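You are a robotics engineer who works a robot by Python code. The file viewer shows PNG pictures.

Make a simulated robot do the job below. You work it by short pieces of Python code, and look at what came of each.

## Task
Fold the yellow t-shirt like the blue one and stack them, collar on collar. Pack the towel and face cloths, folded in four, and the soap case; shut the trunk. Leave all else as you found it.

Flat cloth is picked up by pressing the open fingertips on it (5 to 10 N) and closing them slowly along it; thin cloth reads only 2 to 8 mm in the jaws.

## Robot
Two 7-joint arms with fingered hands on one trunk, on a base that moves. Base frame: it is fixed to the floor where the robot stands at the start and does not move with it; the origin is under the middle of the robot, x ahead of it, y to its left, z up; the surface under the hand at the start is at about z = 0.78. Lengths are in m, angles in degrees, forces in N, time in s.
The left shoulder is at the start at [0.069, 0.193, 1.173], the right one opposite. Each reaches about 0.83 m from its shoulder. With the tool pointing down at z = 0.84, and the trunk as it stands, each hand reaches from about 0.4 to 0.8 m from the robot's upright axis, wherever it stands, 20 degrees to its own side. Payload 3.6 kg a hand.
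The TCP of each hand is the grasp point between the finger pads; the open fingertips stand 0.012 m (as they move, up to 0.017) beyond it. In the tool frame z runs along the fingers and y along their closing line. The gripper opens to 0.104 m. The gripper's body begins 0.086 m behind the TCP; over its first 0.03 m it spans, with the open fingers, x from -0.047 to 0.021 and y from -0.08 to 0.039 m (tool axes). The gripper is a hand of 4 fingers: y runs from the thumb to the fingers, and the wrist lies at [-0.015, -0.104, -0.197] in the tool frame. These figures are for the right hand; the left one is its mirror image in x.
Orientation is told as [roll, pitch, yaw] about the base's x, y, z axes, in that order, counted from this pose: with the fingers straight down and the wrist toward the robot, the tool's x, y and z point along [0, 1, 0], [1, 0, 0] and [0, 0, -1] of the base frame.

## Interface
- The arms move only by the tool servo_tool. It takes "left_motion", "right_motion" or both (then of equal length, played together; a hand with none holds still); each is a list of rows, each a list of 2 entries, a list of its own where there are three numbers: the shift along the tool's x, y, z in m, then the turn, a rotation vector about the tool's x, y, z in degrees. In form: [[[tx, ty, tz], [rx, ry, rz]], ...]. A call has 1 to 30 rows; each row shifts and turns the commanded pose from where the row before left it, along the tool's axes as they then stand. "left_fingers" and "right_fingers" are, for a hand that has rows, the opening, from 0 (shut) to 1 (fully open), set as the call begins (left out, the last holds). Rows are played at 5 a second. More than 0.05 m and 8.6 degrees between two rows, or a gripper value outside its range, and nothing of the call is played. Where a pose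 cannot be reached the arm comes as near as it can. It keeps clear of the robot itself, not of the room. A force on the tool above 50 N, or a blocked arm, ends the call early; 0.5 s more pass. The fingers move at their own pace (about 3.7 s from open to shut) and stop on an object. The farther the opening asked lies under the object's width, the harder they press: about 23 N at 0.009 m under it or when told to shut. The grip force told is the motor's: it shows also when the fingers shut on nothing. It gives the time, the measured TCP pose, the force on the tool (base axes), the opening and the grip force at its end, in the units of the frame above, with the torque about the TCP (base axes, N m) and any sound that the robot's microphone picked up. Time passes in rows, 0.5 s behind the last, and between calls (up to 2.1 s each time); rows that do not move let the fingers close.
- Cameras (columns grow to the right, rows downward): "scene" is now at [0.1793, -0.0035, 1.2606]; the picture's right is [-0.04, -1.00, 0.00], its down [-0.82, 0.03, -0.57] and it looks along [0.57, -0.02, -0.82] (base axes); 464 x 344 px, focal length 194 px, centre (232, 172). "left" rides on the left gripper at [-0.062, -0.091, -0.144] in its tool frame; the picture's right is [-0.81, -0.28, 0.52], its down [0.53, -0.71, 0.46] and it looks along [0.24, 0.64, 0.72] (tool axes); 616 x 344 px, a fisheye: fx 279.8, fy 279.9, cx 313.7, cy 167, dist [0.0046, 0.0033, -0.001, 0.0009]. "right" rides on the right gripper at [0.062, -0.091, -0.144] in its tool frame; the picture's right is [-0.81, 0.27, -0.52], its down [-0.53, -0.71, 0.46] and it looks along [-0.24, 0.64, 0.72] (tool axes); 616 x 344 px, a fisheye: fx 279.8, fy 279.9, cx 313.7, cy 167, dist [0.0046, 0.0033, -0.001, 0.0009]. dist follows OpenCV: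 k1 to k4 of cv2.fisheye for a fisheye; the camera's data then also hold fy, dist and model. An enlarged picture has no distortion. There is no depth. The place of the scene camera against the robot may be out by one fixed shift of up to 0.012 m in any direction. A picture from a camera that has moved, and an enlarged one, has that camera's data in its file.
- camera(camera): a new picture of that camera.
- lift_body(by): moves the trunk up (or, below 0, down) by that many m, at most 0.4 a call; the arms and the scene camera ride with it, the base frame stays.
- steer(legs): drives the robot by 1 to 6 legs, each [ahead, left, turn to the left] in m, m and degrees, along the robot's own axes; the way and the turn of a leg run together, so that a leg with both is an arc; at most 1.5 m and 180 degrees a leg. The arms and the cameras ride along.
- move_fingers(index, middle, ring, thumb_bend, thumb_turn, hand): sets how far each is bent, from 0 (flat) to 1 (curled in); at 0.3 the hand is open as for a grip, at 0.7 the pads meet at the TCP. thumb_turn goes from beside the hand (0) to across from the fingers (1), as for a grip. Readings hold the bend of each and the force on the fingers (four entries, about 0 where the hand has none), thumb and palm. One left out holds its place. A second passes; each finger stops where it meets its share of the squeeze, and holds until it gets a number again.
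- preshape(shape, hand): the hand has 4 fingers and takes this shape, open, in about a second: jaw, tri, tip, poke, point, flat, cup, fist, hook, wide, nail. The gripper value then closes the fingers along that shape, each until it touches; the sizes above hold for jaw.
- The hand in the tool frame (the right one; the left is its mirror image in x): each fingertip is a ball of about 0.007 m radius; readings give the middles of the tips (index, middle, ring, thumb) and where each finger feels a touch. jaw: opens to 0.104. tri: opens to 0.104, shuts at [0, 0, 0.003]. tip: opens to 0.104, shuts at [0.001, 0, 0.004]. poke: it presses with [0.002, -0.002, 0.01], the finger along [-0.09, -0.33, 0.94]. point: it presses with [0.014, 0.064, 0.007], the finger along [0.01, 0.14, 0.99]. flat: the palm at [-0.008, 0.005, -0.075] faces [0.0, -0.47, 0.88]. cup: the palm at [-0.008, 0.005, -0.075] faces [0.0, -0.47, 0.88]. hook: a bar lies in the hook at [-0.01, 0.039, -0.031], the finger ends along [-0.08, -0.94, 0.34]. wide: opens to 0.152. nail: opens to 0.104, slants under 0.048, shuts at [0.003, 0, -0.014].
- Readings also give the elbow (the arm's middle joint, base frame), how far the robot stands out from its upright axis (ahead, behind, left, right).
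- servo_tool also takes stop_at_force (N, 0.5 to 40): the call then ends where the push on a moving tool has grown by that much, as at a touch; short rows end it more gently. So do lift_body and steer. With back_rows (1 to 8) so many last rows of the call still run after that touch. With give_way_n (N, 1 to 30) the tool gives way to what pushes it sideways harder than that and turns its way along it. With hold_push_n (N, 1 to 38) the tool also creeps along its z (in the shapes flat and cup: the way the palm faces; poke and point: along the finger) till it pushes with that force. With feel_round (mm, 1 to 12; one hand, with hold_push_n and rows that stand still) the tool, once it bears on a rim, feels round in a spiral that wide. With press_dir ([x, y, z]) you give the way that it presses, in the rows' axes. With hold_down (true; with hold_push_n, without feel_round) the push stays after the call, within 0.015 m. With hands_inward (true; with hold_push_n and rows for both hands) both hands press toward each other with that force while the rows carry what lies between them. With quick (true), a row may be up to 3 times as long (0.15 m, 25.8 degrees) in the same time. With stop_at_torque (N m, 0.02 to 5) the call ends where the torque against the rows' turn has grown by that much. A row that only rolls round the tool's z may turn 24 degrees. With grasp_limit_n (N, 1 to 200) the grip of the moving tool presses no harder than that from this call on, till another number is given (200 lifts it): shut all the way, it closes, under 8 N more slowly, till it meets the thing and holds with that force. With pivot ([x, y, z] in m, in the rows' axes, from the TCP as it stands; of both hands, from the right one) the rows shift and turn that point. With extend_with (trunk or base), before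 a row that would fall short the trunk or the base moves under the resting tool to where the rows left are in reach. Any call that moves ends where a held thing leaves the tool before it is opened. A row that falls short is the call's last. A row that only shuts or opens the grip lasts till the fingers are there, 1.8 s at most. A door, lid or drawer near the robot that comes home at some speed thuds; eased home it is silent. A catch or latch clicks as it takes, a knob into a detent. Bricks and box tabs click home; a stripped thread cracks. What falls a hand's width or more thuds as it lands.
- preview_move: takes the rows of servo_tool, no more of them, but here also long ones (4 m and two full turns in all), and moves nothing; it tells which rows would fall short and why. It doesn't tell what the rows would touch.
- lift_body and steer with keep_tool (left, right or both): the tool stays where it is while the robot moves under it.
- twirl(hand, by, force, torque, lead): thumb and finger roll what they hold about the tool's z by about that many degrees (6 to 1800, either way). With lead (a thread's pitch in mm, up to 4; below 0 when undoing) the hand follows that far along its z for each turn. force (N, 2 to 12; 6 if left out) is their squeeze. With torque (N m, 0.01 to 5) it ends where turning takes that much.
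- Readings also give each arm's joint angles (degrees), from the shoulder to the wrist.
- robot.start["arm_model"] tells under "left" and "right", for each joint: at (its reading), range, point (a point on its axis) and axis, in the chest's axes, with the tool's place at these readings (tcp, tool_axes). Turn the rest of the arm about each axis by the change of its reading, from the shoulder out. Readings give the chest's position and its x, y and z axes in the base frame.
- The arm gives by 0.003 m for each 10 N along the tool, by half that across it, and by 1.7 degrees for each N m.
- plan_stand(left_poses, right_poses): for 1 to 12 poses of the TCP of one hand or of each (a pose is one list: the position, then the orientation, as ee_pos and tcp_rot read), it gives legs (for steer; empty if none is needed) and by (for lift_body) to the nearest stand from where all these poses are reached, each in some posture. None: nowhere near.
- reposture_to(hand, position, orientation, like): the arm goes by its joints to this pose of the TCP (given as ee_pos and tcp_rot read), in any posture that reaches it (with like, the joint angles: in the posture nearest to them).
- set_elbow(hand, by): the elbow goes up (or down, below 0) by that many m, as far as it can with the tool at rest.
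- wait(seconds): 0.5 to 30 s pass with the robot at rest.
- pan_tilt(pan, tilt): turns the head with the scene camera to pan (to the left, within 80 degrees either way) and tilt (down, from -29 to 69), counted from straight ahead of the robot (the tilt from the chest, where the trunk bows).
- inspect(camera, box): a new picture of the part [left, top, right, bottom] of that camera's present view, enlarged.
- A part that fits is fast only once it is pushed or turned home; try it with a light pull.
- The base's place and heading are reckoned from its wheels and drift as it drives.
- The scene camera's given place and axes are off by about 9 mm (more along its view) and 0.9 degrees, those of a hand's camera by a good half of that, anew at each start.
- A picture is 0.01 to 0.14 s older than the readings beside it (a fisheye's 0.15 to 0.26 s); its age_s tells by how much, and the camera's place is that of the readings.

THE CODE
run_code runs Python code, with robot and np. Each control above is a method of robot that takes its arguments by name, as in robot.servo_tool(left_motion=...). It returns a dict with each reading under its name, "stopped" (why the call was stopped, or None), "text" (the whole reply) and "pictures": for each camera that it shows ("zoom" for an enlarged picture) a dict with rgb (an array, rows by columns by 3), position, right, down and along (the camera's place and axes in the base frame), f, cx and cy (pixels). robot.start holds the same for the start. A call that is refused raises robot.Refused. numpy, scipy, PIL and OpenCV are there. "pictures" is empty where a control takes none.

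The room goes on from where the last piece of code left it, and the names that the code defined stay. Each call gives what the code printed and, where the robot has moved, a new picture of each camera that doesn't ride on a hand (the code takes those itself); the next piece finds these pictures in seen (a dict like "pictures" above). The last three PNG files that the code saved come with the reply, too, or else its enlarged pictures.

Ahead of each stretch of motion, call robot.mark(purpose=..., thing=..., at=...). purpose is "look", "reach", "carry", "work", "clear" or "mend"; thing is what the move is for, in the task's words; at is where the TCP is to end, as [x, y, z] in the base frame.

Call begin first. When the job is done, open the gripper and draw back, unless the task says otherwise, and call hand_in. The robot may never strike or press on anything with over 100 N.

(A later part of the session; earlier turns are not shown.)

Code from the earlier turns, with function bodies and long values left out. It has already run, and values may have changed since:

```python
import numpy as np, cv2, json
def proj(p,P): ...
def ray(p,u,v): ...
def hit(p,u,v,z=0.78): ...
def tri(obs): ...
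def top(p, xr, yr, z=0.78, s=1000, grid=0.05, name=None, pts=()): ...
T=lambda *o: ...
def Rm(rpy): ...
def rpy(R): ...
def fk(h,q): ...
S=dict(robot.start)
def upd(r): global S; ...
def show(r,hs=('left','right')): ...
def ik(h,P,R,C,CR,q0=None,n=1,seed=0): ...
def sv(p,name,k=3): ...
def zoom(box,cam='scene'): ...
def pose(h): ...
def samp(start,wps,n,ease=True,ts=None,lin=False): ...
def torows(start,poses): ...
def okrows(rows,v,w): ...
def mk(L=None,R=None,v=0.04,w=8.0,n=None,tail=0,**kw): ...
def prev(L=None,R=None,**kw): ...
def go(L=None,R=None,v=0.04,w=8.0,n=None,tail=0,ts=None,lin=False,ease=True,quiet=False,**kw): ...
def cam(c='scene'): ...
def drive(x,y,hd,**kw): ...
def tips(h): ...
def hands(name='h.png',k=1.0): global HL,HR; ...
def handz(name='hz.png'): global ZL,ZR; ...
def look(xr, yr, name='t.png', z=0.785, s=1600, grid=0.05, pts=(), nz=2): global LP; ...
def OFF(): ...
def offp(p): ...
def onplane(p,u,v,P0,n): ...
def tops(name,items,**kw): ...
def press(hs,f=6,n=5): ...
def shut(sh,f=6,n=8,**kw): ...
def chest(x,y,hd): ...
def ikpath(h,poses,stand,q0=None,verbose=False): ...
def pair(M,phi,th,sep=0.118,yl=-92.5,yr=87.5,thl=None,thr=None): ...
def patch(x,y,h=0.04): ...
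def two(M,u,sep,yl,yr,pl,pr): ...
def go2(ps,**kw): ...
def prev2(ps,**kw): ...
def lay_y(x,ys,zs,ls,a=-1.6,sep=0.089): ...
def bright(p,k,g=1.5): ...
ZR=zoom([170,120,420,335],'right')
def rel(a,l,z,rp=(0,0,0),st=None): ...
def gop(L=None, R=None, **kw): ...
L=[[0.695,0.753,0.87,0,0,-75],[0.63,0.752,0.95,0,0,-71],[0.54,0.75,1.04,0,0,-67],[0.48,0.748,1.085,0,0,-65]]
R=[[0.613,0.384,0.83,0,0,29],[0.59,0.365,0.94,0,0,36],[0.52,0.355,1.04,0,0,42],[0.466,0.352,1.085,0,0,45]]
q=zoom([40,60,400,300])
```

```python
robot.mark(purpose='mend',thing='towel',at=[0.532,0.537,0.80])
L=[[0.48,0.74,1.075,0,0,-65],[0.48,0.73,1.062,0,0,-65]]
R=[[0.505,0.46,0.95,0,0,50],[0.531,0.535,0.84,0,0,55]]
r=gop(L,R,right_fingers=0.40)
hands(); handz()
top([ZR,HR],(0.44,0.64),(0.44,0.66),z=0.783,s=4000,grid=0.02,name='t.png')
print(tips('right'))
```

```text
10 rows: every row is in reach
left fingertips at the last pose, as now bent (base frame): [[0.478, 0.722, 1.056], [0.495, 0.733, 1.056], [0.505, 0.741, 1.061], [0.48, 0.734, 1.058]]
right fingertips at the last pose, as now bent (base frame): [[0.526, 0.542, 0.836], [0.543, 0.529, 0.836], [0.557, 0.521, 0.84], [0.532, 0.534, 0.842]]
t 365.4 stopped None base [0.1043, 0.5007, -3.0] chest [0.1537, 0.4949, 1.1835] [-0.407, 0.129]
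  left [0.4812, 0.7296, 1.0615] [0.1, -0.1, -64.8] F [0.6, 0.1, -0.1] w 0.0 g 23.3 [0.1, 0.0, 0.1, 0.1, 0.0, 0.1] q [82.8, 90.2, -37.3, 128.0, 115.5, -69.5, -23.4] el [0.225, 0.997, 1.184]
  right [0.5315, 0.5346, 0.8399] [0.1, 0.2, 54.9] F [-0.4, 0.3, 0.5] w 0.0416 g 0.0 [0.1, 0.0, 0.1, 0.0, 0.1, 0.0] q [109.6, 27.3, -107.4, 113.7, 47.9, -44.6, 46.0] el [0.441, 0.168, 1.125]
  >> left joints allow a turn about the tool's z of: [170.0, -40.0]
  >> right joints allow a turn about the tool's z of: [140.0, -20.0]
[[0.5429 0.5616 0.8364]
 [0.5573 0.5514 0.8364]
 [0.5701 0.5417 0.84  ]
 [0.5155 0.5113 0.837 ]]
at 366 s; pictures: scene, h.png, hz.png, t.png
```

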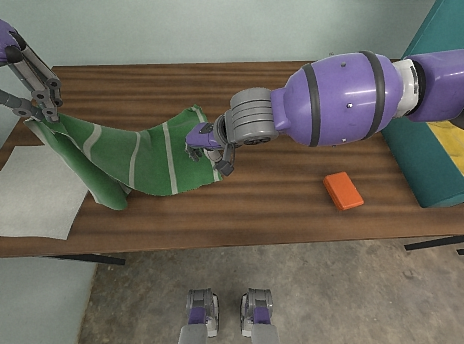

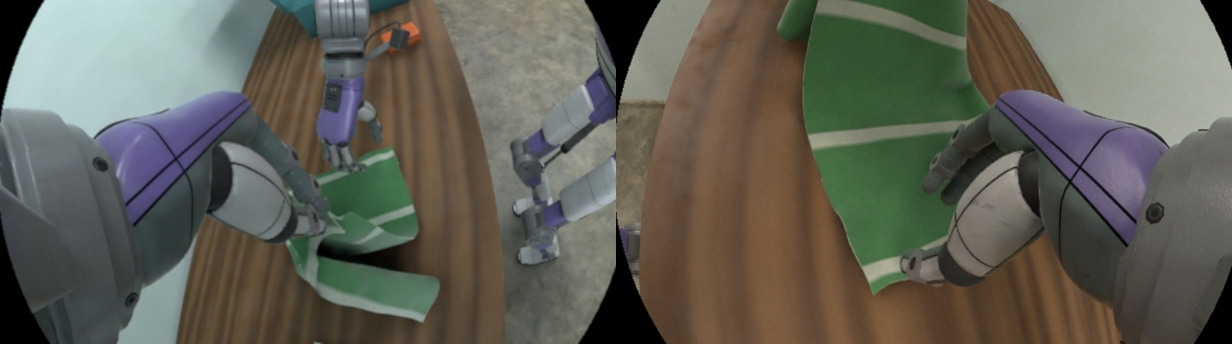

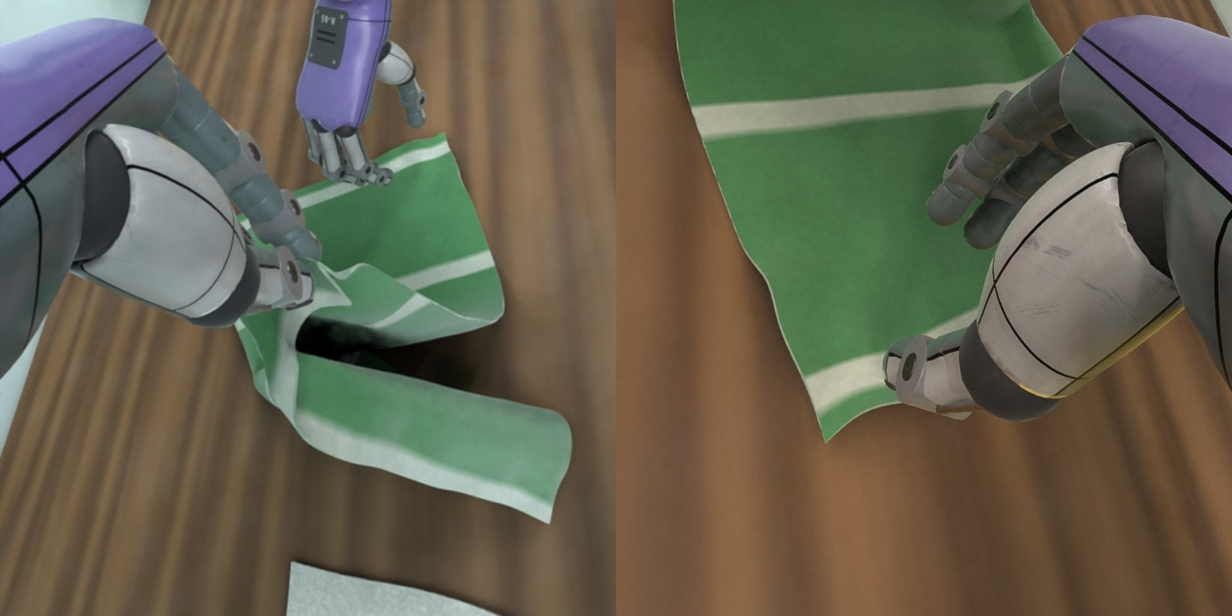

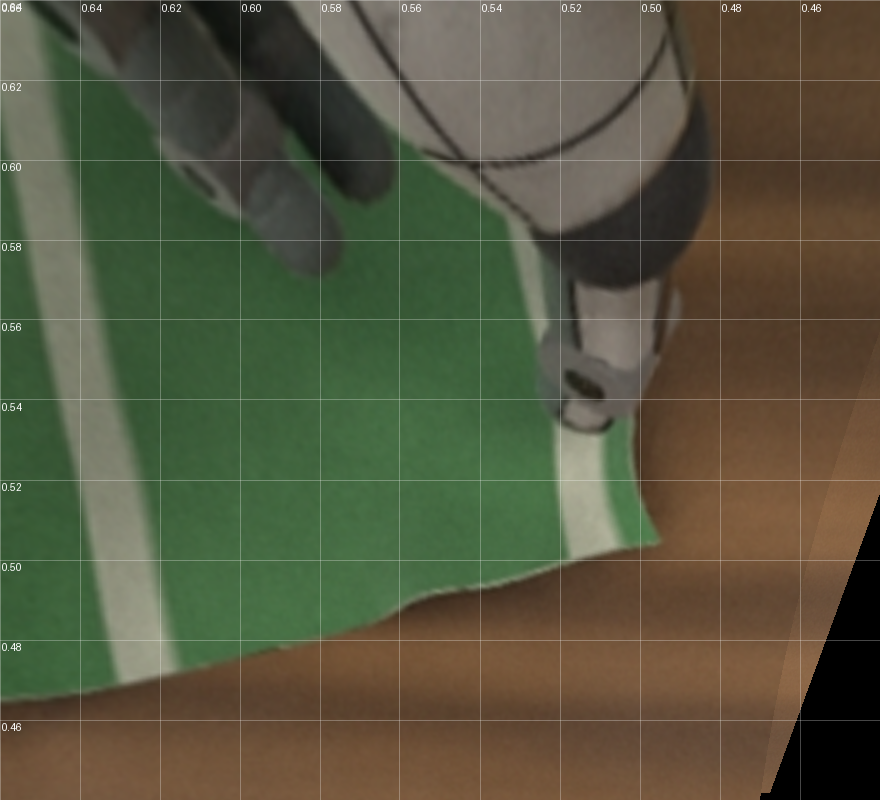

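```python
r=go(None,[[0.532,0.540,0.802,0,0,55]],v=0.02)
r=press(['right'],8,6)
r=shut(dict(right=0.008),8,9)
handz()
```

```text
t 366.6 stopped None base [0.1043, 0.5007, -3.0] chest [0.1537, 0.495, 1.1835] [-0.407, 0.129]
  right [0.5323, 0.5396, 0.8016] [-0.2, 0.0, 54.9] F [0.0, 0.0, 0.4] w 0.0416 g 0.1 [0.0, 0.0, 0.1, 0.1, 0.0, 0.0] q [104.0, 25.6, -108.0, 109.5, 42.0, -43.0, 46.5] el [0.438, 0.177, 1.096]
  >> right joints allow a turn about the tool's z of: [140.0, -20.0]
t 368.1 stopped None base [0.1043, 0.5007, -3.0] chest [0.1533, 0.4949, 1.1836] [-0.407, 0.129]
  right [0.5326, 0.54, 0.7924] [-0.4, -0.1, 54.9] F [0.5, -1.2, 8.9] w 0.042 g 0.0 [0.0, 0.0, 0.1, 0.0, 0.0, 0.0] q [102.6, 25.2, -108.1, 108.3, 40.7, -42.5, 46.5] el [0.437, 0.179, 1.089]
  >> right joints allow a turn about the tool's z of: [150.0, -20.0]
t 370.4 stopped None base [0.1043, 0.5007, -3.0] chest [0.1534, 0.4949, 1.1835] [-0.407, 0.129]
  right [0.5364, 0.5468, 0.7919] [-0.4, 0.0, 55.0] F [0.1, 0.7, 1.5] w 0.0 g 22.6 [0.0, 0.0, 0.1, 0.0, 0.0, 0.1] q [102.6, 23.8, -107.9, 106.8, 41.6, -42.4, 46.0] el [0.44, 0.186, 1.089]
  >> right joints allow a turn about the tool's z of: [150.0, -20.0]
[[[0.0062, -0.002, 0.0029], [-0.0116, -0.0014, 0.0024], [-0.0276, -0.0002, 0.0009], [-0.0023, -0.0007, 0.0006]]]
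at 371 s; pictures: scene, hz.png
```

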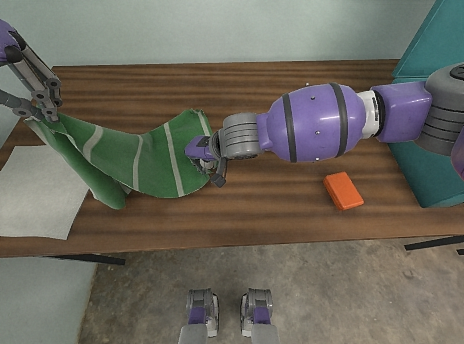

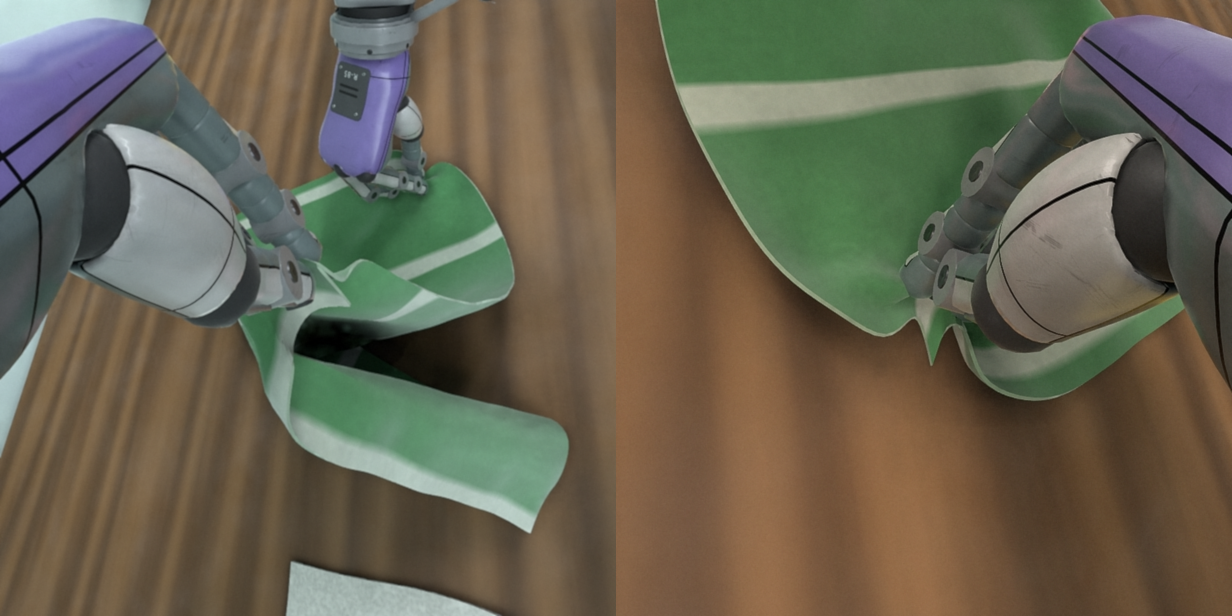

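```python
robot.mark(purpose='work',thing='towel',at=[0.466,0.365,1.085])
r=go(None,[[0.535,0.544,0.83,0,0,55]],v=0.012)
print(S['right_fingertips'])
handz()
```

```text
t 372.0 stopped None base [0.1043, 0.5007, -3.0] chest [0.1537, 0.495, 1.1835] [-0.407, 0.129]
  right [0.5351, 0.5437, 0.8286] [0.3, -0.2, 54.9] F [-0.1, 0.2, 0.2] w 0.0 g 5.7 [0.1, 0.1, 0.1, 0.0, 0.0, 0.1] q [106.5, 26.0, -105.9, 111.2, 46.5, -44.6, 45.0] el [0.441, 0.175, 1.11]
  >> right joints allow a turn about the tool's z of: [140.0, -20.0]
[[0.0047, 0.0001, 0.0033], [-0.0112, 0.0023, 0.0034], [-0.0284, 0.0028, 0.0016], [-0.0019, 0.0023, -0.0002]]
at 372 s; pictures: scene, hz.png
```

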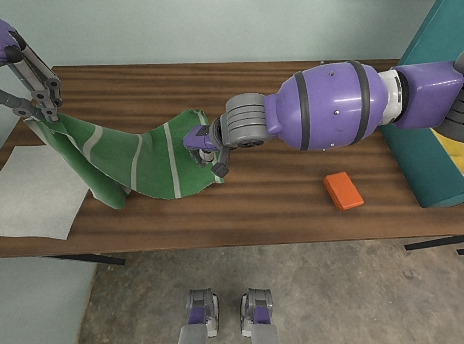

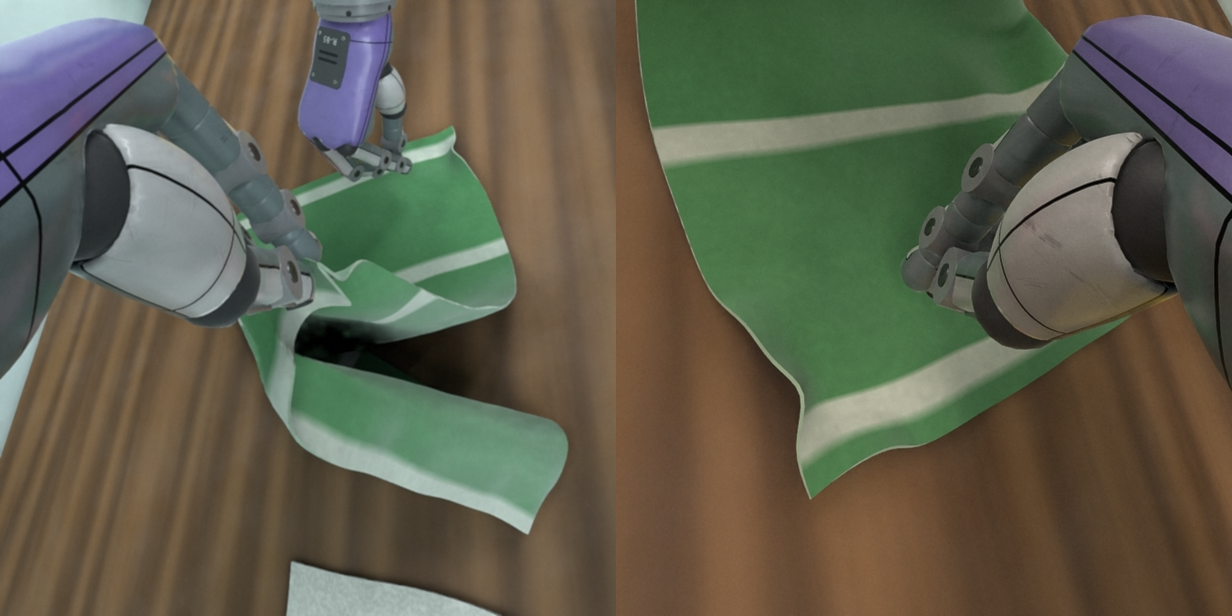

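```python
hands(); handz()
top([ZR,HR],(0.42,0.64),(0.44,0.70),z=0.783,s=4000,grid=0.02,name='t.png')
look((0.42,0.64),(0.44,0.70),s=4000,grid=0.02,name='u.png')
for yw in (80,90,100):
    print(yw, prev(None,[[0.515,0.55,0.82,0,0,yw],[0.515,0.55,0.79,0,0,yw]])['text'][:60])
```

```text
7 rows: every row is in reach
right fingertips at the last pose, as now bent (base frame): [[0.509, 0.55, 0.787], [0.528, 0.549, 0.787], [0.544, 0.549, 0.789], [0.518, 0.551, 0.79]]
80 every row is in reach
right fingertips at the last pose, as 
9 rows: every row is in reach
right fingertips at the last pose, as now bent (base frame): [[0.509, 0.549, 0.787], [0.527, 0.552, 0.787], [0.543, 0.554, 0.789], [0.517, 0.552, 0.79]]
90 every row is in reach
right fingertips at the last pose, as 
11 rows: every row is in reach
right fingertips at the last pose, as now bent (base frame): [[0.51, 0.547, 0.787], [0.527, 0.554, 0.787], [0.542, 0.558, 0.789], [0.517, 0.552, 0.79]]
100 every row is in reach
right fingertips at the last pose, as
at 372 s; pictures: scene, hz.png, t.png, u.png
```

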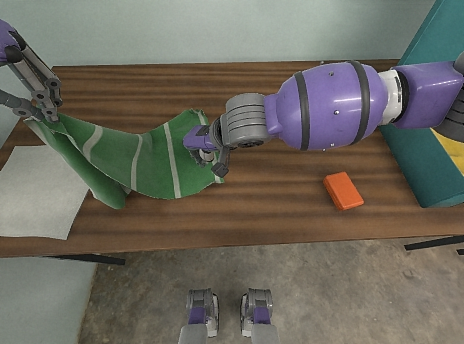

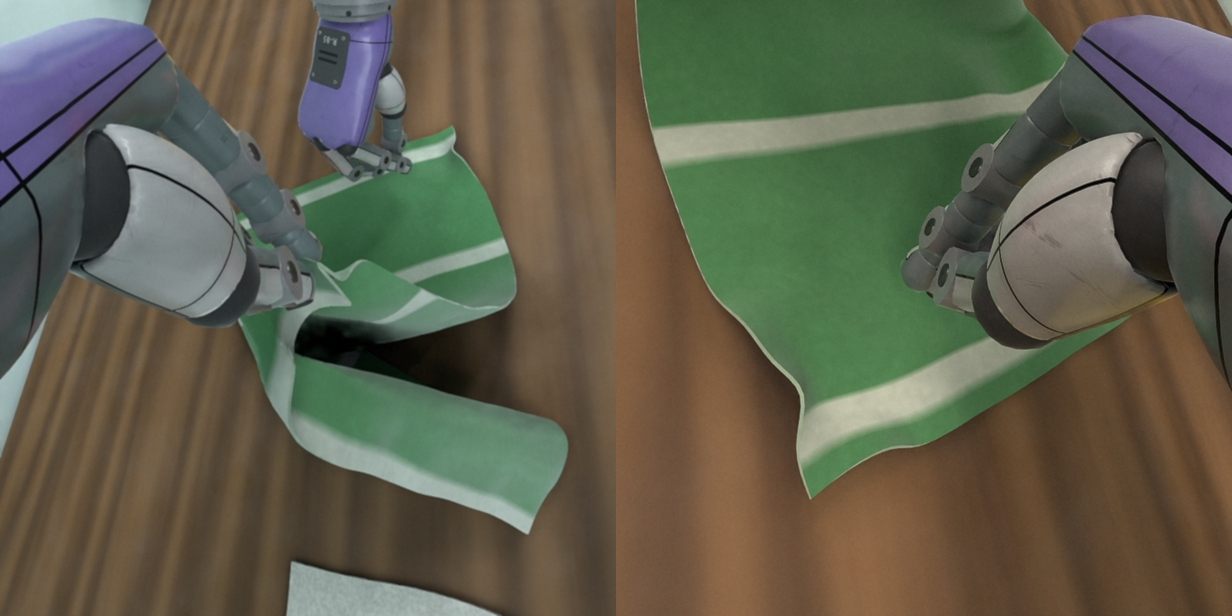

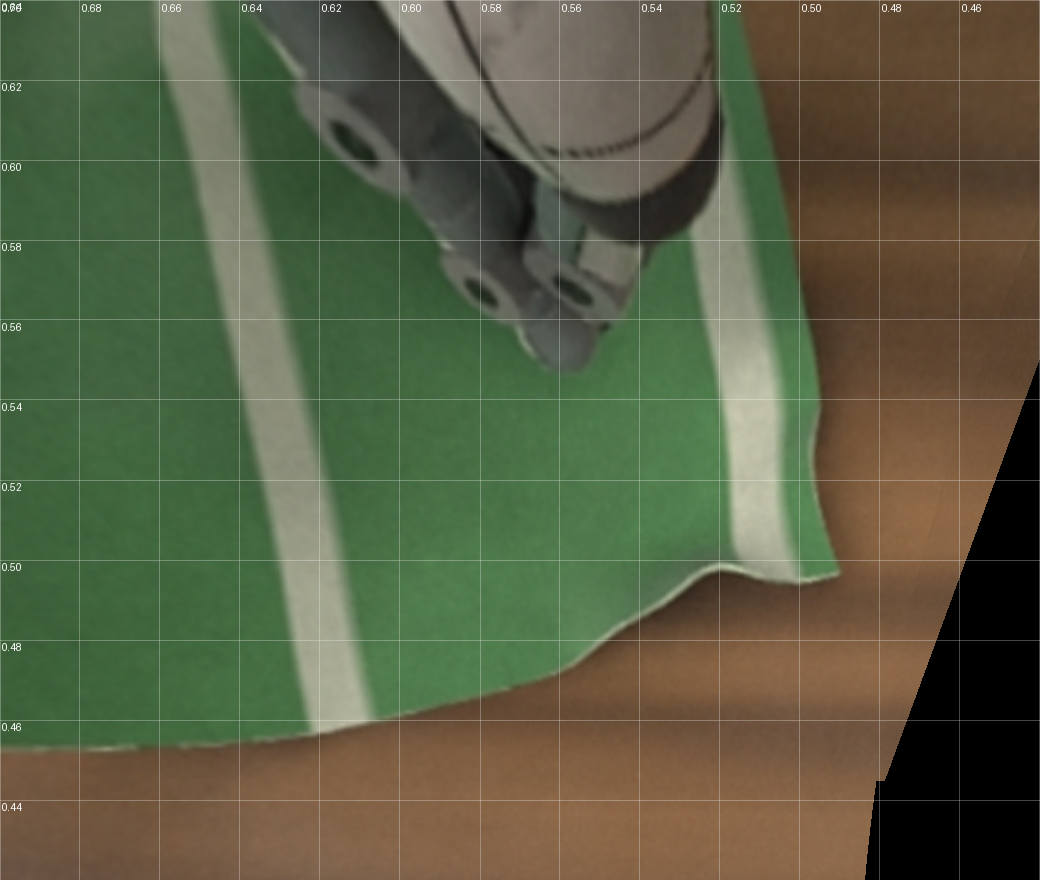

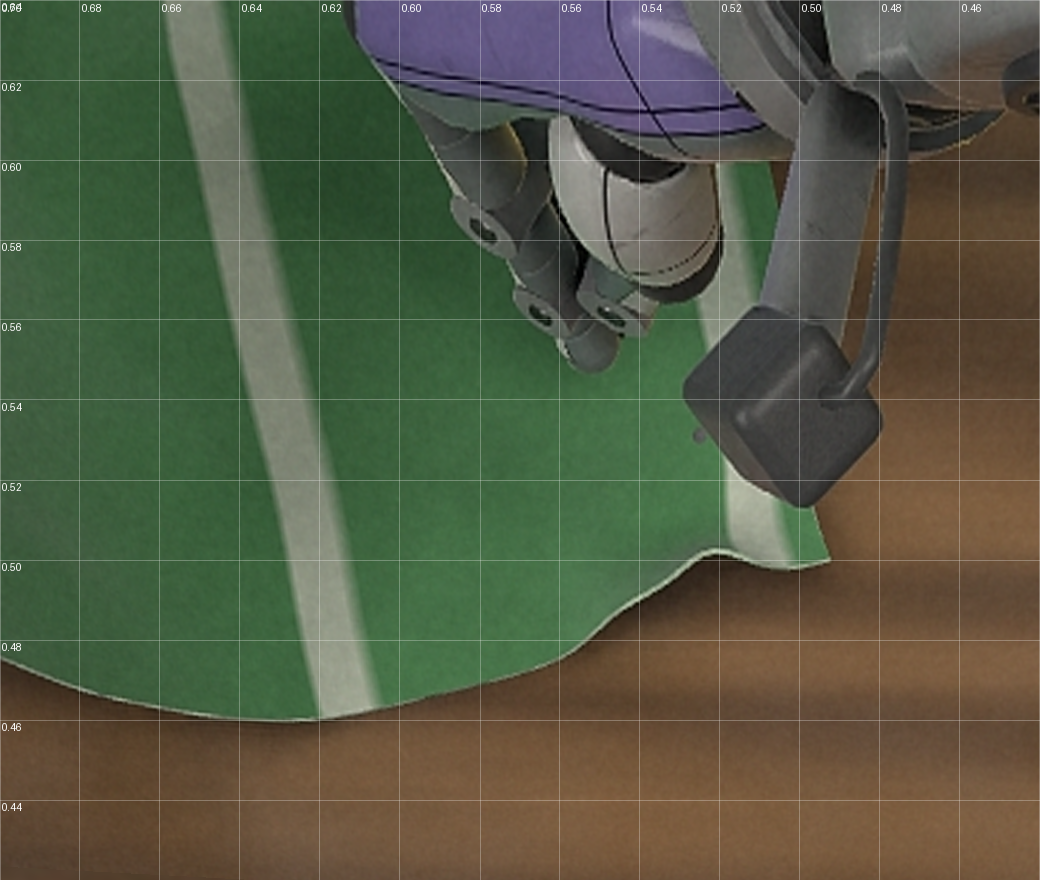

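```python
robot.mark(purpose='mend',thing='towel',at=[0.502,0.532,0.795])
r=gop(None,[[0.512,0.536,0.828,0,0,88],[0.502,0.532,0.803,0,0,98]],v=0.02,right_fingers=0.36)
print(tips('right'))
r=press(['right'],6,5)
a=zoom([200,170,400,330],'right')
r=shut(dict(right=0.0),6,8)
b=zoom([200,170,400,330],'right')
from PIL import Image
Image.fromarray(np.hstack([a['rgb'],b['rgb']])).save('ab.png')
```

```text
7 rows: every row is in reach
right fingertips at the last pose, as now bent (base frame): [[0.497, 0.53, 0.8], [0.514, 0.535, 0.8], [0.529, 0.54, 0.802], [0.504, 0.534, 0.803]]
t 373.9 stopped None base [0.1043, 0.5007, -3.0] chest [0.1535, 0.4951, 1.1844] [-0.407, 0.129]
  right [0.5024, 0.5317, 0.8026] [0.2, 0.0, 98.1] F [-0.1, 0.2, 0.3] w 0.0371 g 0.0 [0.0, 0.1, 0.0, 0.1, 0.0, 0.1] q [111.0, 23.6, -114.6, 100.0, 102.6, -31.8, -37.8] el [0.448, 0.186, 1.129]
  >> right joints allow a turn about the tool's z of: [0.0, -150.0]
[[0.4932 0.5564 0.799 ]
 [0.5099 0.5589 0.7982]
 [0.526  0.5612 0.8017]
 [0.5059 0.505  0.7994]]
t 375.5 stopped None base [0.1043, 0.5007, -3.0] chest [0.1533, 0.495, 1.1844] [-0.407, 0.129]
  right [0.5021, 0.532, 0.7928] [0.2, 0.0, 98.1] F [-0.9, -0.2, 5.4] w 0.0374 g 0.2 [0.0, 0.1, 0.0, 0.1, 0.0, 0.0] q [109.6, 23.3, -114.7, 99.0, 101.9, -31.3, -38.2] el [0.448, 0.187, 1.122]
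  >> right joints allow a turn about the tool's z of: [0.0, -150.0]
t 379.0 stopped None base [0.1043, 0.5007, -3.0] chest [0.1532, 0.495, 1.1844] [-0.407, 0.129]
  right [0.5024, 0.5323, 0.7933] [0.1, -0.1, 98.1] F [-0.4, 0.5, 6.7] w 0.0 g 23.1 [0.0, 0.1, 0.0, 0.1, 0.0, 0.0] q [109.5, 23.4, -114.5, 99.0, 101.9, -31.4, -38.3] el [0.448, 0.187, 1.121]
  >> right joints allow a turn about the tool's z of: [0.0, -150.0]
[[[0.0066, 0.0046, 0.0047], [-0.0097, 0.0038, 0.0039], [-0.0276, -0.0002, 0.0013], [0.0, -0.0071, 0.0038]]]
at 379 s; pictures: scene, ab.png
```

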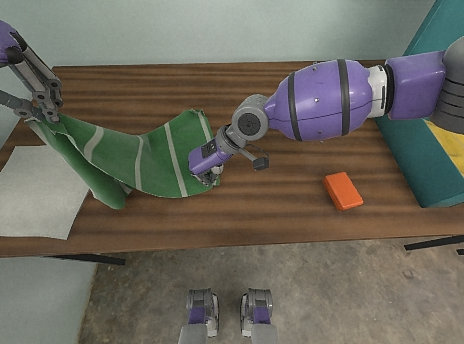

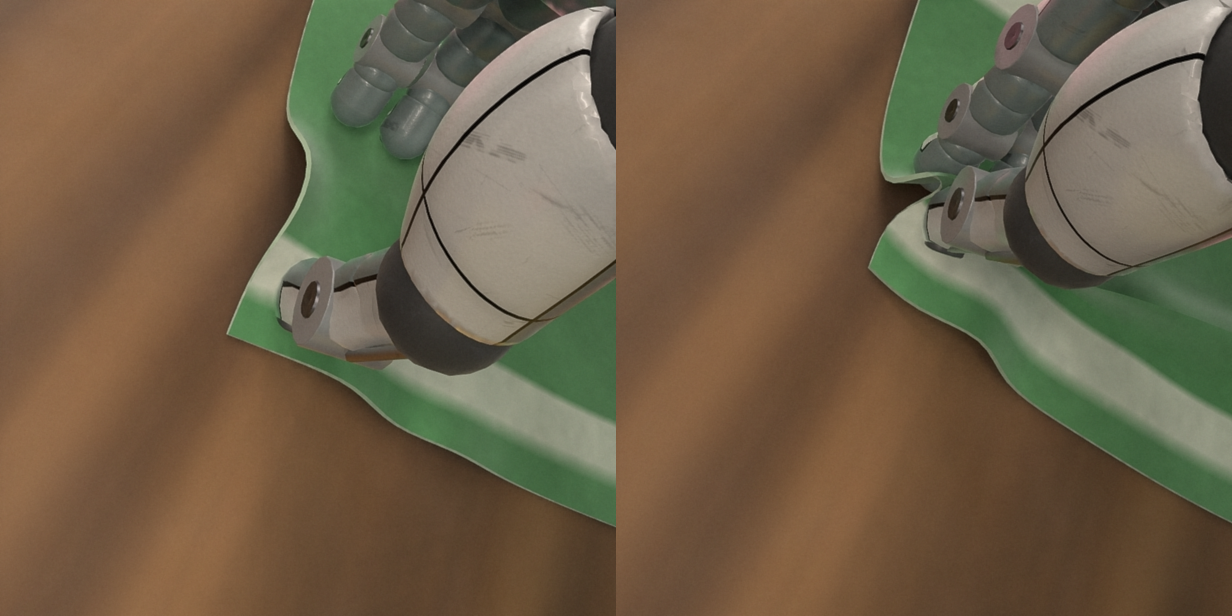

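```python
robot.mark(purpose='work',thing='towel',at=[0.477,0.378,1.085])
L=[[0.48,0.731,1.064,0,0,-66],[0.483,0.736,1.072,0,0,-68],[0.487,0.742,1.08,0,0,-71],[0.49,0.746,1.085,0,0,-74]]
R=[[0.501,0.527,0.83,0,0,97],[0.493,0.465,0.92,0,0,92],[0.483,0.405,1.02,0,0,86],[0.477,0.378,1.085,0,0,82]]
print(np.linalg.norm(np.array(L)[:,:3]-np.array(R)[:,:3],axis=1))
r=gop(L,R,v=0.033)
hands()
q=zoom([0,60,360,300]); sv(q,'z.png',2)
```

```text
[0.3111 0.3109 0.3423 0.3682]
13 rows: every row is in reach
left fingertips at the last pose, as now bent (base frame): [[0.486, 0.739, 1.08], [0.505, 0.747, 1.08], [0.517, 0.753, 1.085], [0.49, 0.75, 1.082]]
right fingertips at the last pose, as now bent (base frame): [[0.47, 0.383, 1.078], [0.487, 0.381, 1.079], [0.504, 0.374, 1.082], [0.476, 0.371, 1.079]]
t 382.0 stopped None base [0.1043, 0.5007, -3.0] chest [0.1536, 0.495, 1.1835] [-0.407, 0.129]
  left [0.4899, 0.7461, 1.0853] [-0.2, 0.0, -73.7] F [0.3, 0.0, -0.5] w 0.0 g 23.4 [0.1, 0.0, 0.1, 0.1, 0.0, 0.1] q [85.7, 84.6, -34.5, 119.4, 120.3, -81.1, -32.9] el [0.249, 0.9921, 1.17]
  right [0.4756, 0.3782, 1.0835] [-0.3, 0.3, 82.0] F [-0.3, 0.4, -0.3] w 0.0 g 23.2 [0.0, 0.0, 0.0, 0.1, 0.1, 0.1] q [145.9, 59.9, -101.1, 124.2, 123.7, -59.4, -25.3] el [0.31, 0.038, 1.255]
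  >> left joints allow a turn about the tool's z of: [150.0, -70.0]
  >> right joints allow a turn about the tool's z of: [140.0, -170.0]
at 383 s; pictures: scene, h.png, z.png
```

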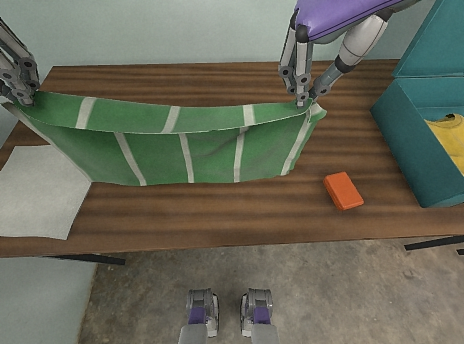

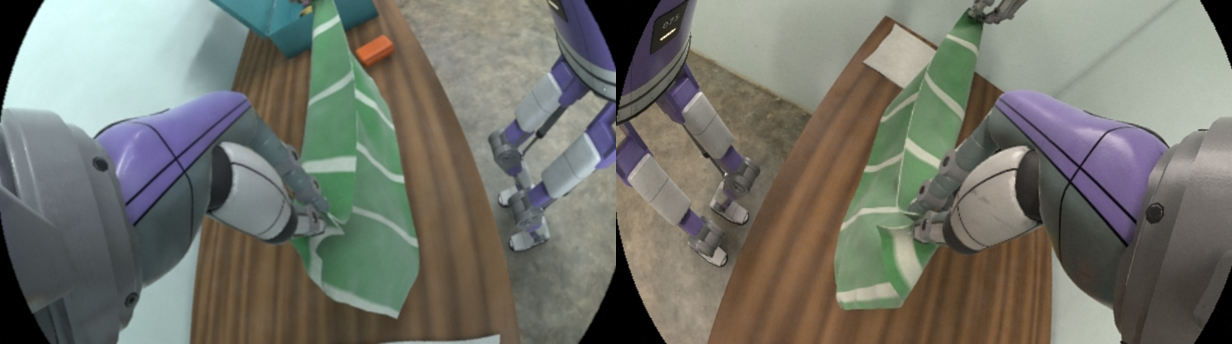

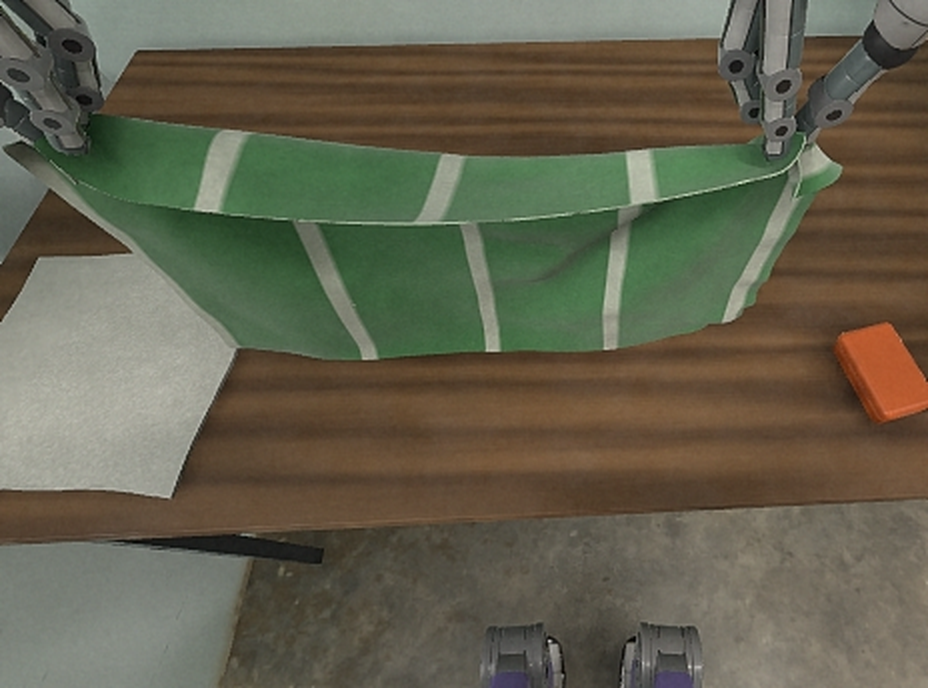

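```python
a=zoom([190,180,350,340],'right'); b=zoom([290,180,450,340],'left')
Image.fromarray(np.hstack([b['rgb'],a['rgb']])).save('ab.png')
print('D',tri([(q,237/2,347/2),(HL,398,317)]))
print('s4',tri([(q,368/2,358/2),(HL,418,247)]))
print('s3',tri([(q,492/2,351/2),(HL,404,179)]),tri([(q,492/2,351/2),(HR,868-616,163)]))
print('s2',tri([(q,610/2,349/2),(HR,846-616,212)]))
print('s1',tri([(q,728/2,321/2),(HR,838-616,295)]))
```

```text
D (array([0.4979, 0.8104, 0.8343]), [np.float64(0.010573746402060427), np.float64(0.010573746402060288)])
s4 (array([0.476 , 0.7036, 0.8066]), [np.float64(0.006133288663108713), np.float64(0.006133288663108745)])
s3 (array([0.4758, 0.5831, 0.8086]), [np.float64(0.006310843854410216), np.float64(0.006310843854410136)]) (array([0.4713, 0.5759, 0.8257]), [np.float64(0.002999929254425431), np.float64(0.002999929254425559)])
s2 (array([0.4614, 0.4667, 0.841 ]), [np.float64(0.0018712717843263654), np.float64(0.0018712717843260963)])
s1 (array([0.4912, 0.3487, 0.8251]), [np.float64(0.0035472277624646457), np.float64(0.0035472277624645945)])
at 385 s; pictures: ab.png
```

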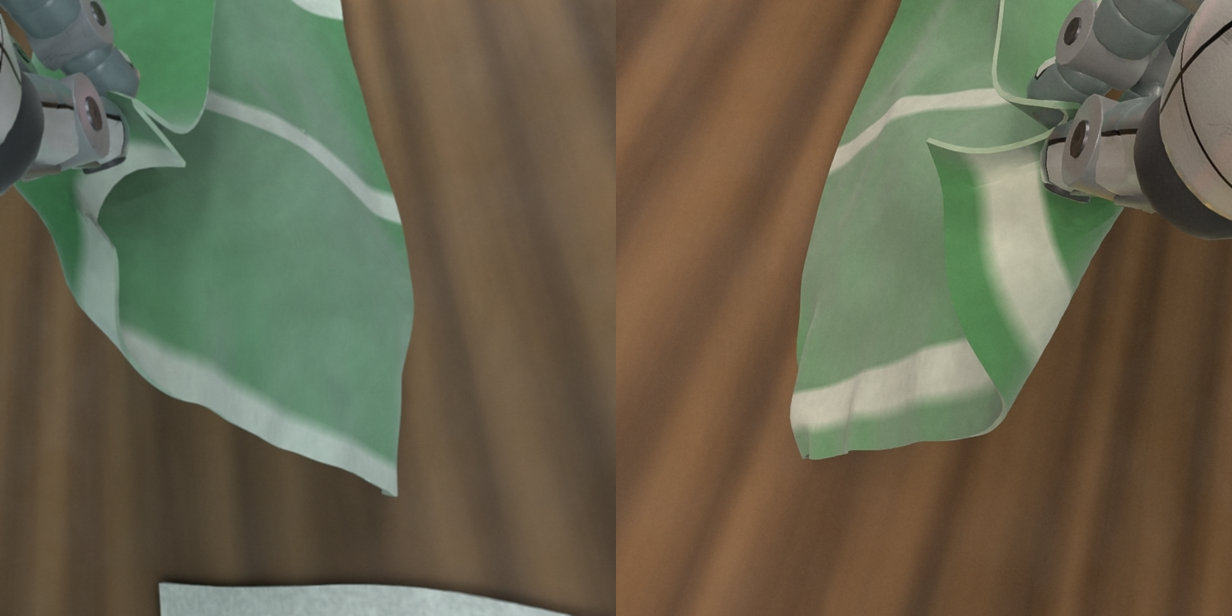

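```python
robot.mark(purpose='work',thing='towel',at=[0.713,0.37,0.905])
def pr(x,z,y=0.562,yl=-76,yr=82,sep=0.368,u=88): return two([x,y-(x-0.483)*0.035,z],u,sep,yl,yr,0,0)
ps=[pr(0.488,1.047),pr(0.545,1.022),pr(0.615,0.985),pr(0.685,0.935),pr(0.72,0.905)]
r=gop([p[0] for p in ps],[p[1] for p in ps],v=0.025)
look((0.40,0.90),(0.25,0.90),s=2000); hands()
```

```text
17 rows: every row is in reach
left fingertips at the last pose, as now bent (base frame): [[0.723, 0.729, 0.899], [0.741, 0.737, 0.899], [0.753, 0.743, 0.904], [0.727, 0.741, 0.901]]
right fingertips at the last pose, as now bent (base frame): [[0.708, 0.376, 0.899], [0.724, 0.373, 0.9], [0.742, 0.366, 0.903], [0.714, 0.364, 0.901]]
t 389.2 stopped None base [0.1043, 0.5007, -3.0] chest [0.1538, 0.495, 1.1829] [-0.407, 0.129]
  left [0.7261, 0.7361, 0.9047] [-0.3, 0.0, -76.3] F [0.2, -0.1, -0.7] w 0.0 g 23.0 [0.1, 0.1, 0.0, 0.0, 0.1, 0.0] q [92.5, 39.9, -49.2, 53.7, 94.8, -82.8, -68.3] el [0.428, 0.857, 1.083]
  right [0.7135, 0.3703, 0.9036] [0.2, -0.2, 82.1] F [0.0, 0.5, 0.1] w 0.0 g 23.6 [0.0, 0.0, 0.1, 0.0, 0.0, 0.0] q [114.2, 26.9, -99.1, 54.9, 128.8, -62.3, -69.2] el [0.445, 0.171, 1.151]
  >> left joints allow a turn about the tool's z of: [20.0, -200.0]
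  >> right joints allow a turn about the tool's z of: [40.0, -20.0]
at 389 s; pictures: scene, t.png, h.png
```

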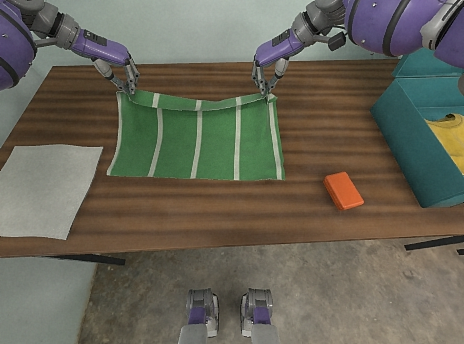

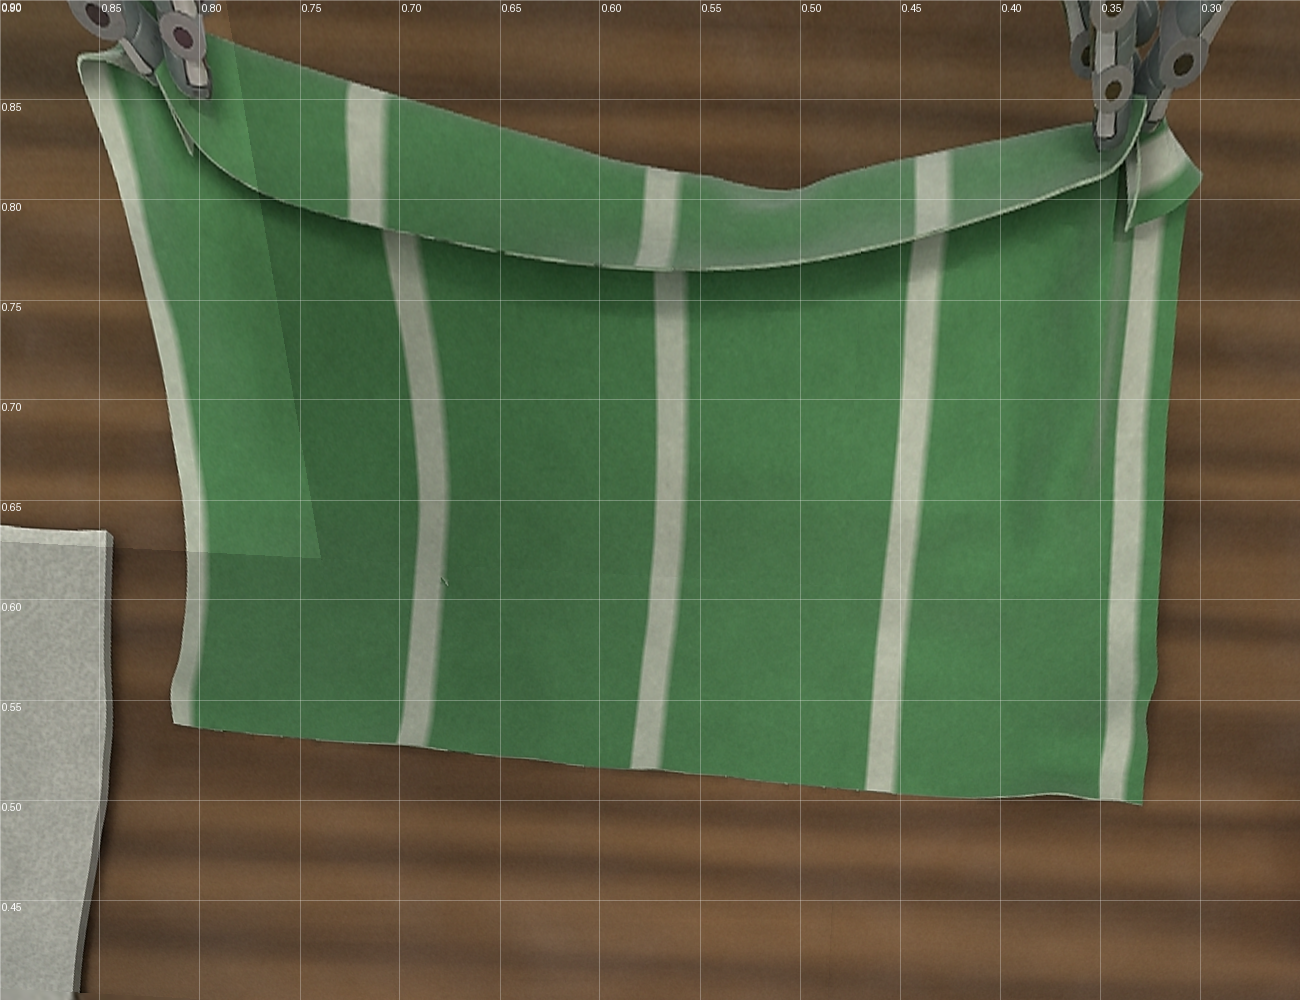

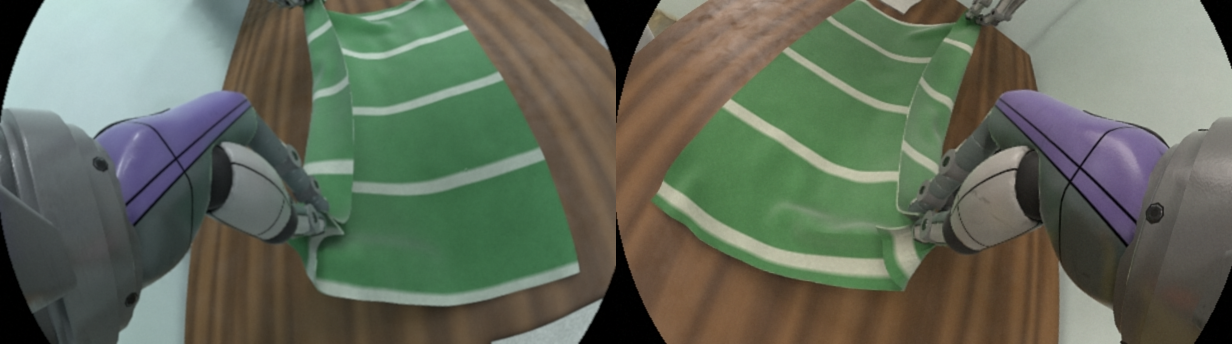

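```python
robot.mark(purpose='work',thing='towel',at=[0.521,0.391,0.803])
def pq(x,y,z,u,sep=0.370,yl=-80,yr=84): return two([x,y,z],u,sep,yl,yr,0,0)
ps=[pq(0.66,0.564,0.902,86.5,yl=-78),pq(0.60,0.571,0.882,85.6),pq(0.56,0.574,0.848,85.3,0.372),pq(0.542,0.576,0.822,85.3,0.372)]
r=gop([p[0] for p in ps],[p[1] for p in ps],v=0.025)
look((0.42,0.78),(0.27,0.90),s=2400,grid=0.02); handz()
```

```text
12 rows: every row is in reach
left fingertips at the last pose, as now bent (base frame): [[0.554, 0.755, 0.816], [0.573, 0.761, 0.816], [0.585, 0.766, 0.821], [0.559, 0.766, 0.818]]
right fingertips at the last pose, as now bent (base frame): [[0.52, 0.397, 0.817], [0.537, 0.394, 0.818], [0.555, 0.388, 0.821], [0.527, 0.385, 0.819]]
t 392.3 stopped None base [0.1043, 0.5007, -3.0] chest [0.1539, 0.4949, 1.1827] [-0.407, 0.129]
  left [0.5582, 0.762, 0.8212] [0.4, 0.1, -79.8] F [0.8, 0.3, -0.5] w 0.0 g 23.1 [0.0, 0.0, 0.0, 0.0, 0.0, 0.0] q [59.7, 68.3, -45.2, 97.1, 103.5, -62.3, -65.3] el [0.285, 0.963, 1.07]
  right [0.5266, 0.3907, 0.8226] [-0.1, 0.0, 83.8] F [-0.1, 0.4, 0.1] w 0.0 g 22.9 [0.1, 0.1, 0.0, 0.0, 0.0, 0.0] q [115.6, 47.7, -116.7, 108.2, 105.8, -31.9, -42.3] el [0.379, 0.077, 1.152]
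  >> left joints allow a turn about the tool's z of: [140.0, -190.0]
  >> right joints allow a turn about the tool's z of: [10.0, -160.0]
at 393 s; pictures: scene, t.png, hz.png
```

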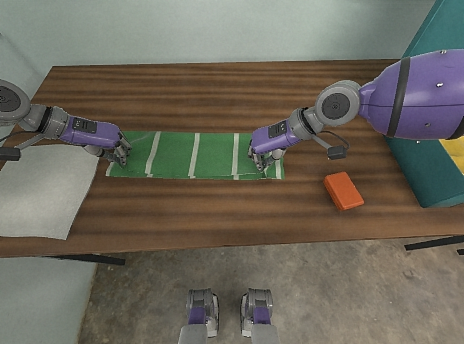

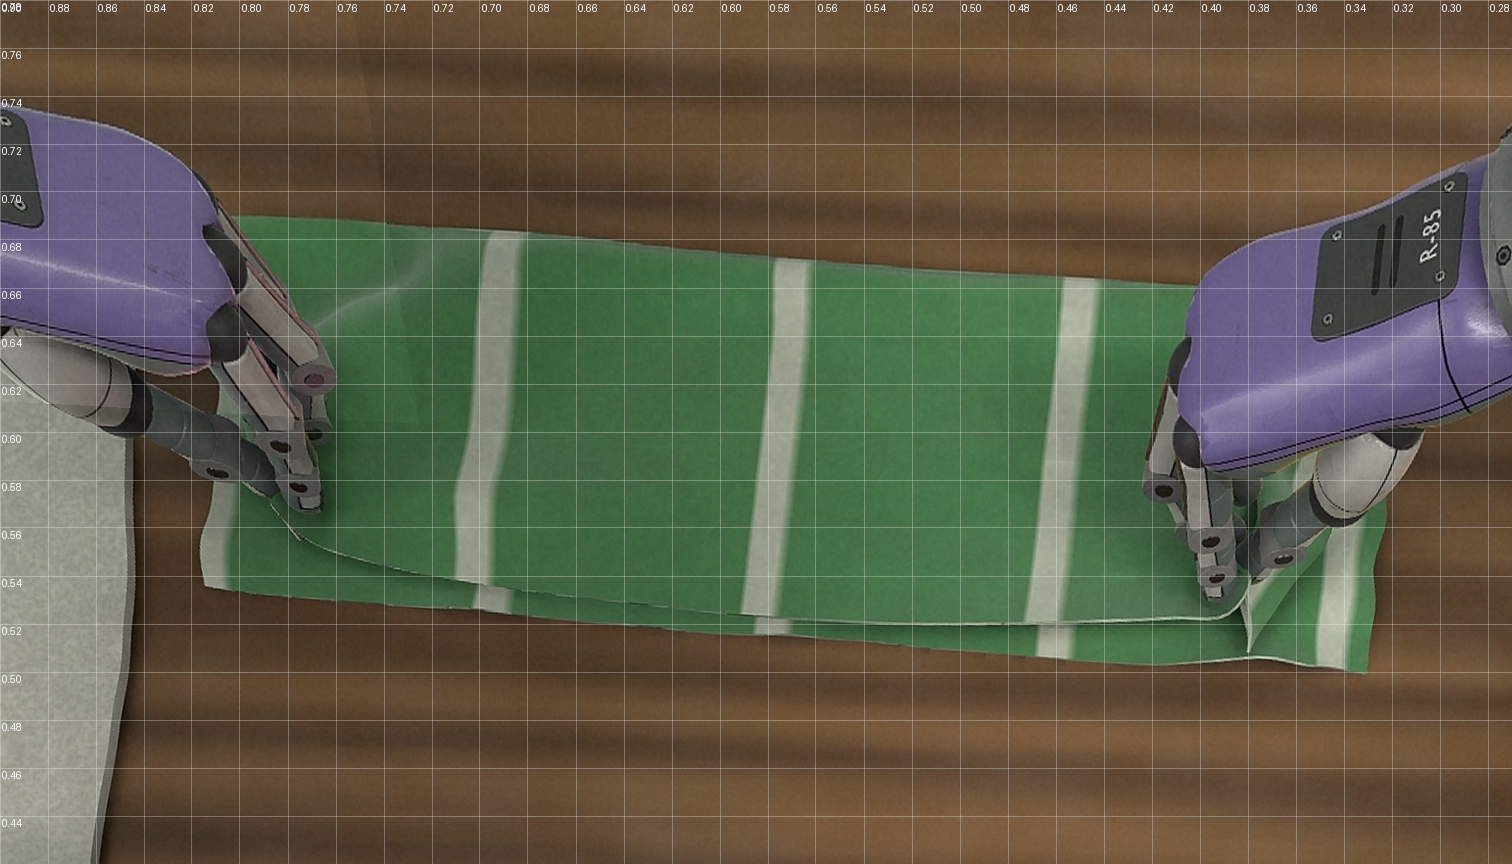

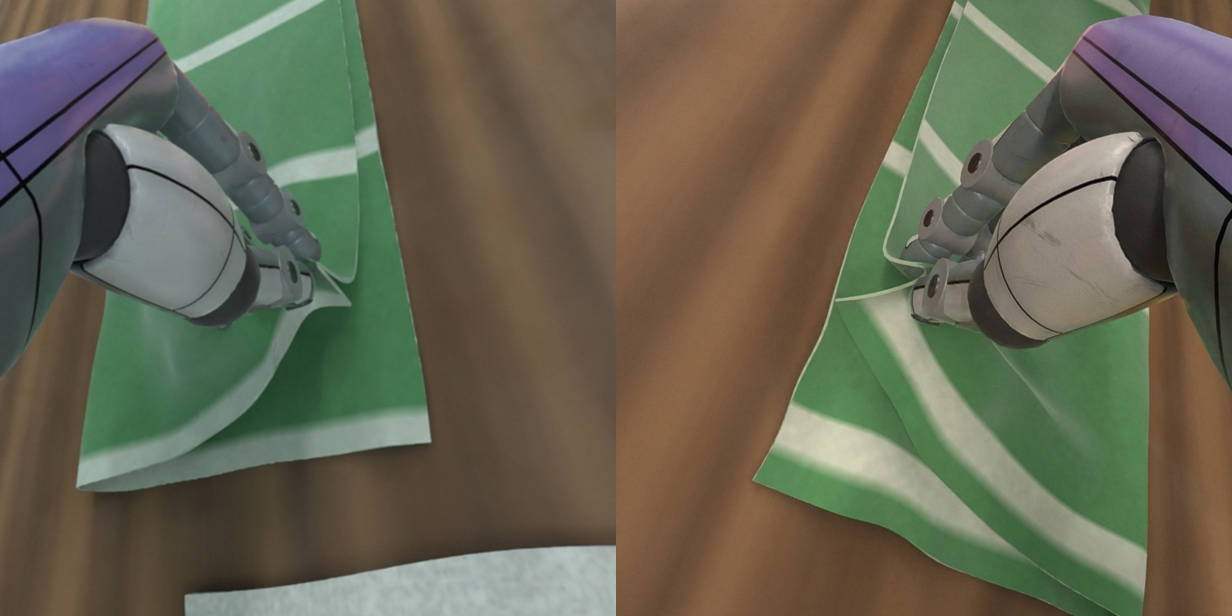

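```python
ps=[pq(0.534,0.574,0.803,85.3,0.373)]
r=go2(ps,v=0.015,quiet=True)
robot.mark(purpose='clear',thing='towel',at=[0.52,0.38,0.87])
r=go2([pq(0.534,0.574,0.807,85.3,0.392)],n=5,left_fingers=0.41,right_fingers=0.41,quiet=True)
r=go2([pq(0.545,0.574,0.87,85.3,0.392)],v=0.025)
look((0.42,0.78),(0.27,0.90),s=2400,grid=0.02); handz()
```

```text
t 396.3 stopped None base [0.1043, 0.5007, -3.0] chest [0.1535, 0.4949, 1.1839] [-0.407, 0.129]
  left [0.5606, 0.7695, 0.8696] [0.3, -0.3, -79.8] F [0.5, 0.5, -0.4] w 0.0423 g 0.0 [0.1, 0.1, 0.0, 0.1, 0.0, 0.0] q [62.4, 71.0, -41.8, 99.3, 106.2, -67.1, -62.7] el [0.283, 0.97, 1.089]
  right [0.5288, 0.3786, 0.8703] [0.0, -0.1, 84.1] F [0.0, 0.3, 0.1] w 0.0434 g 0.0 [0.0, 0.0, 0.1, 0.1, 0.0, 0.0] q [121.2, 51.2, -115.0, 111.0, 110.3, -37.5, -43.4] el [0.365, 0.064, 1.176]
  >> left joints allow a turn about the tool's z of: [140.0, -190.0]
  >> right joints allow a turn about the tool's z of: [10.0, -160.0]
at 396 s; pictures: scene, t.png, hz.png
```

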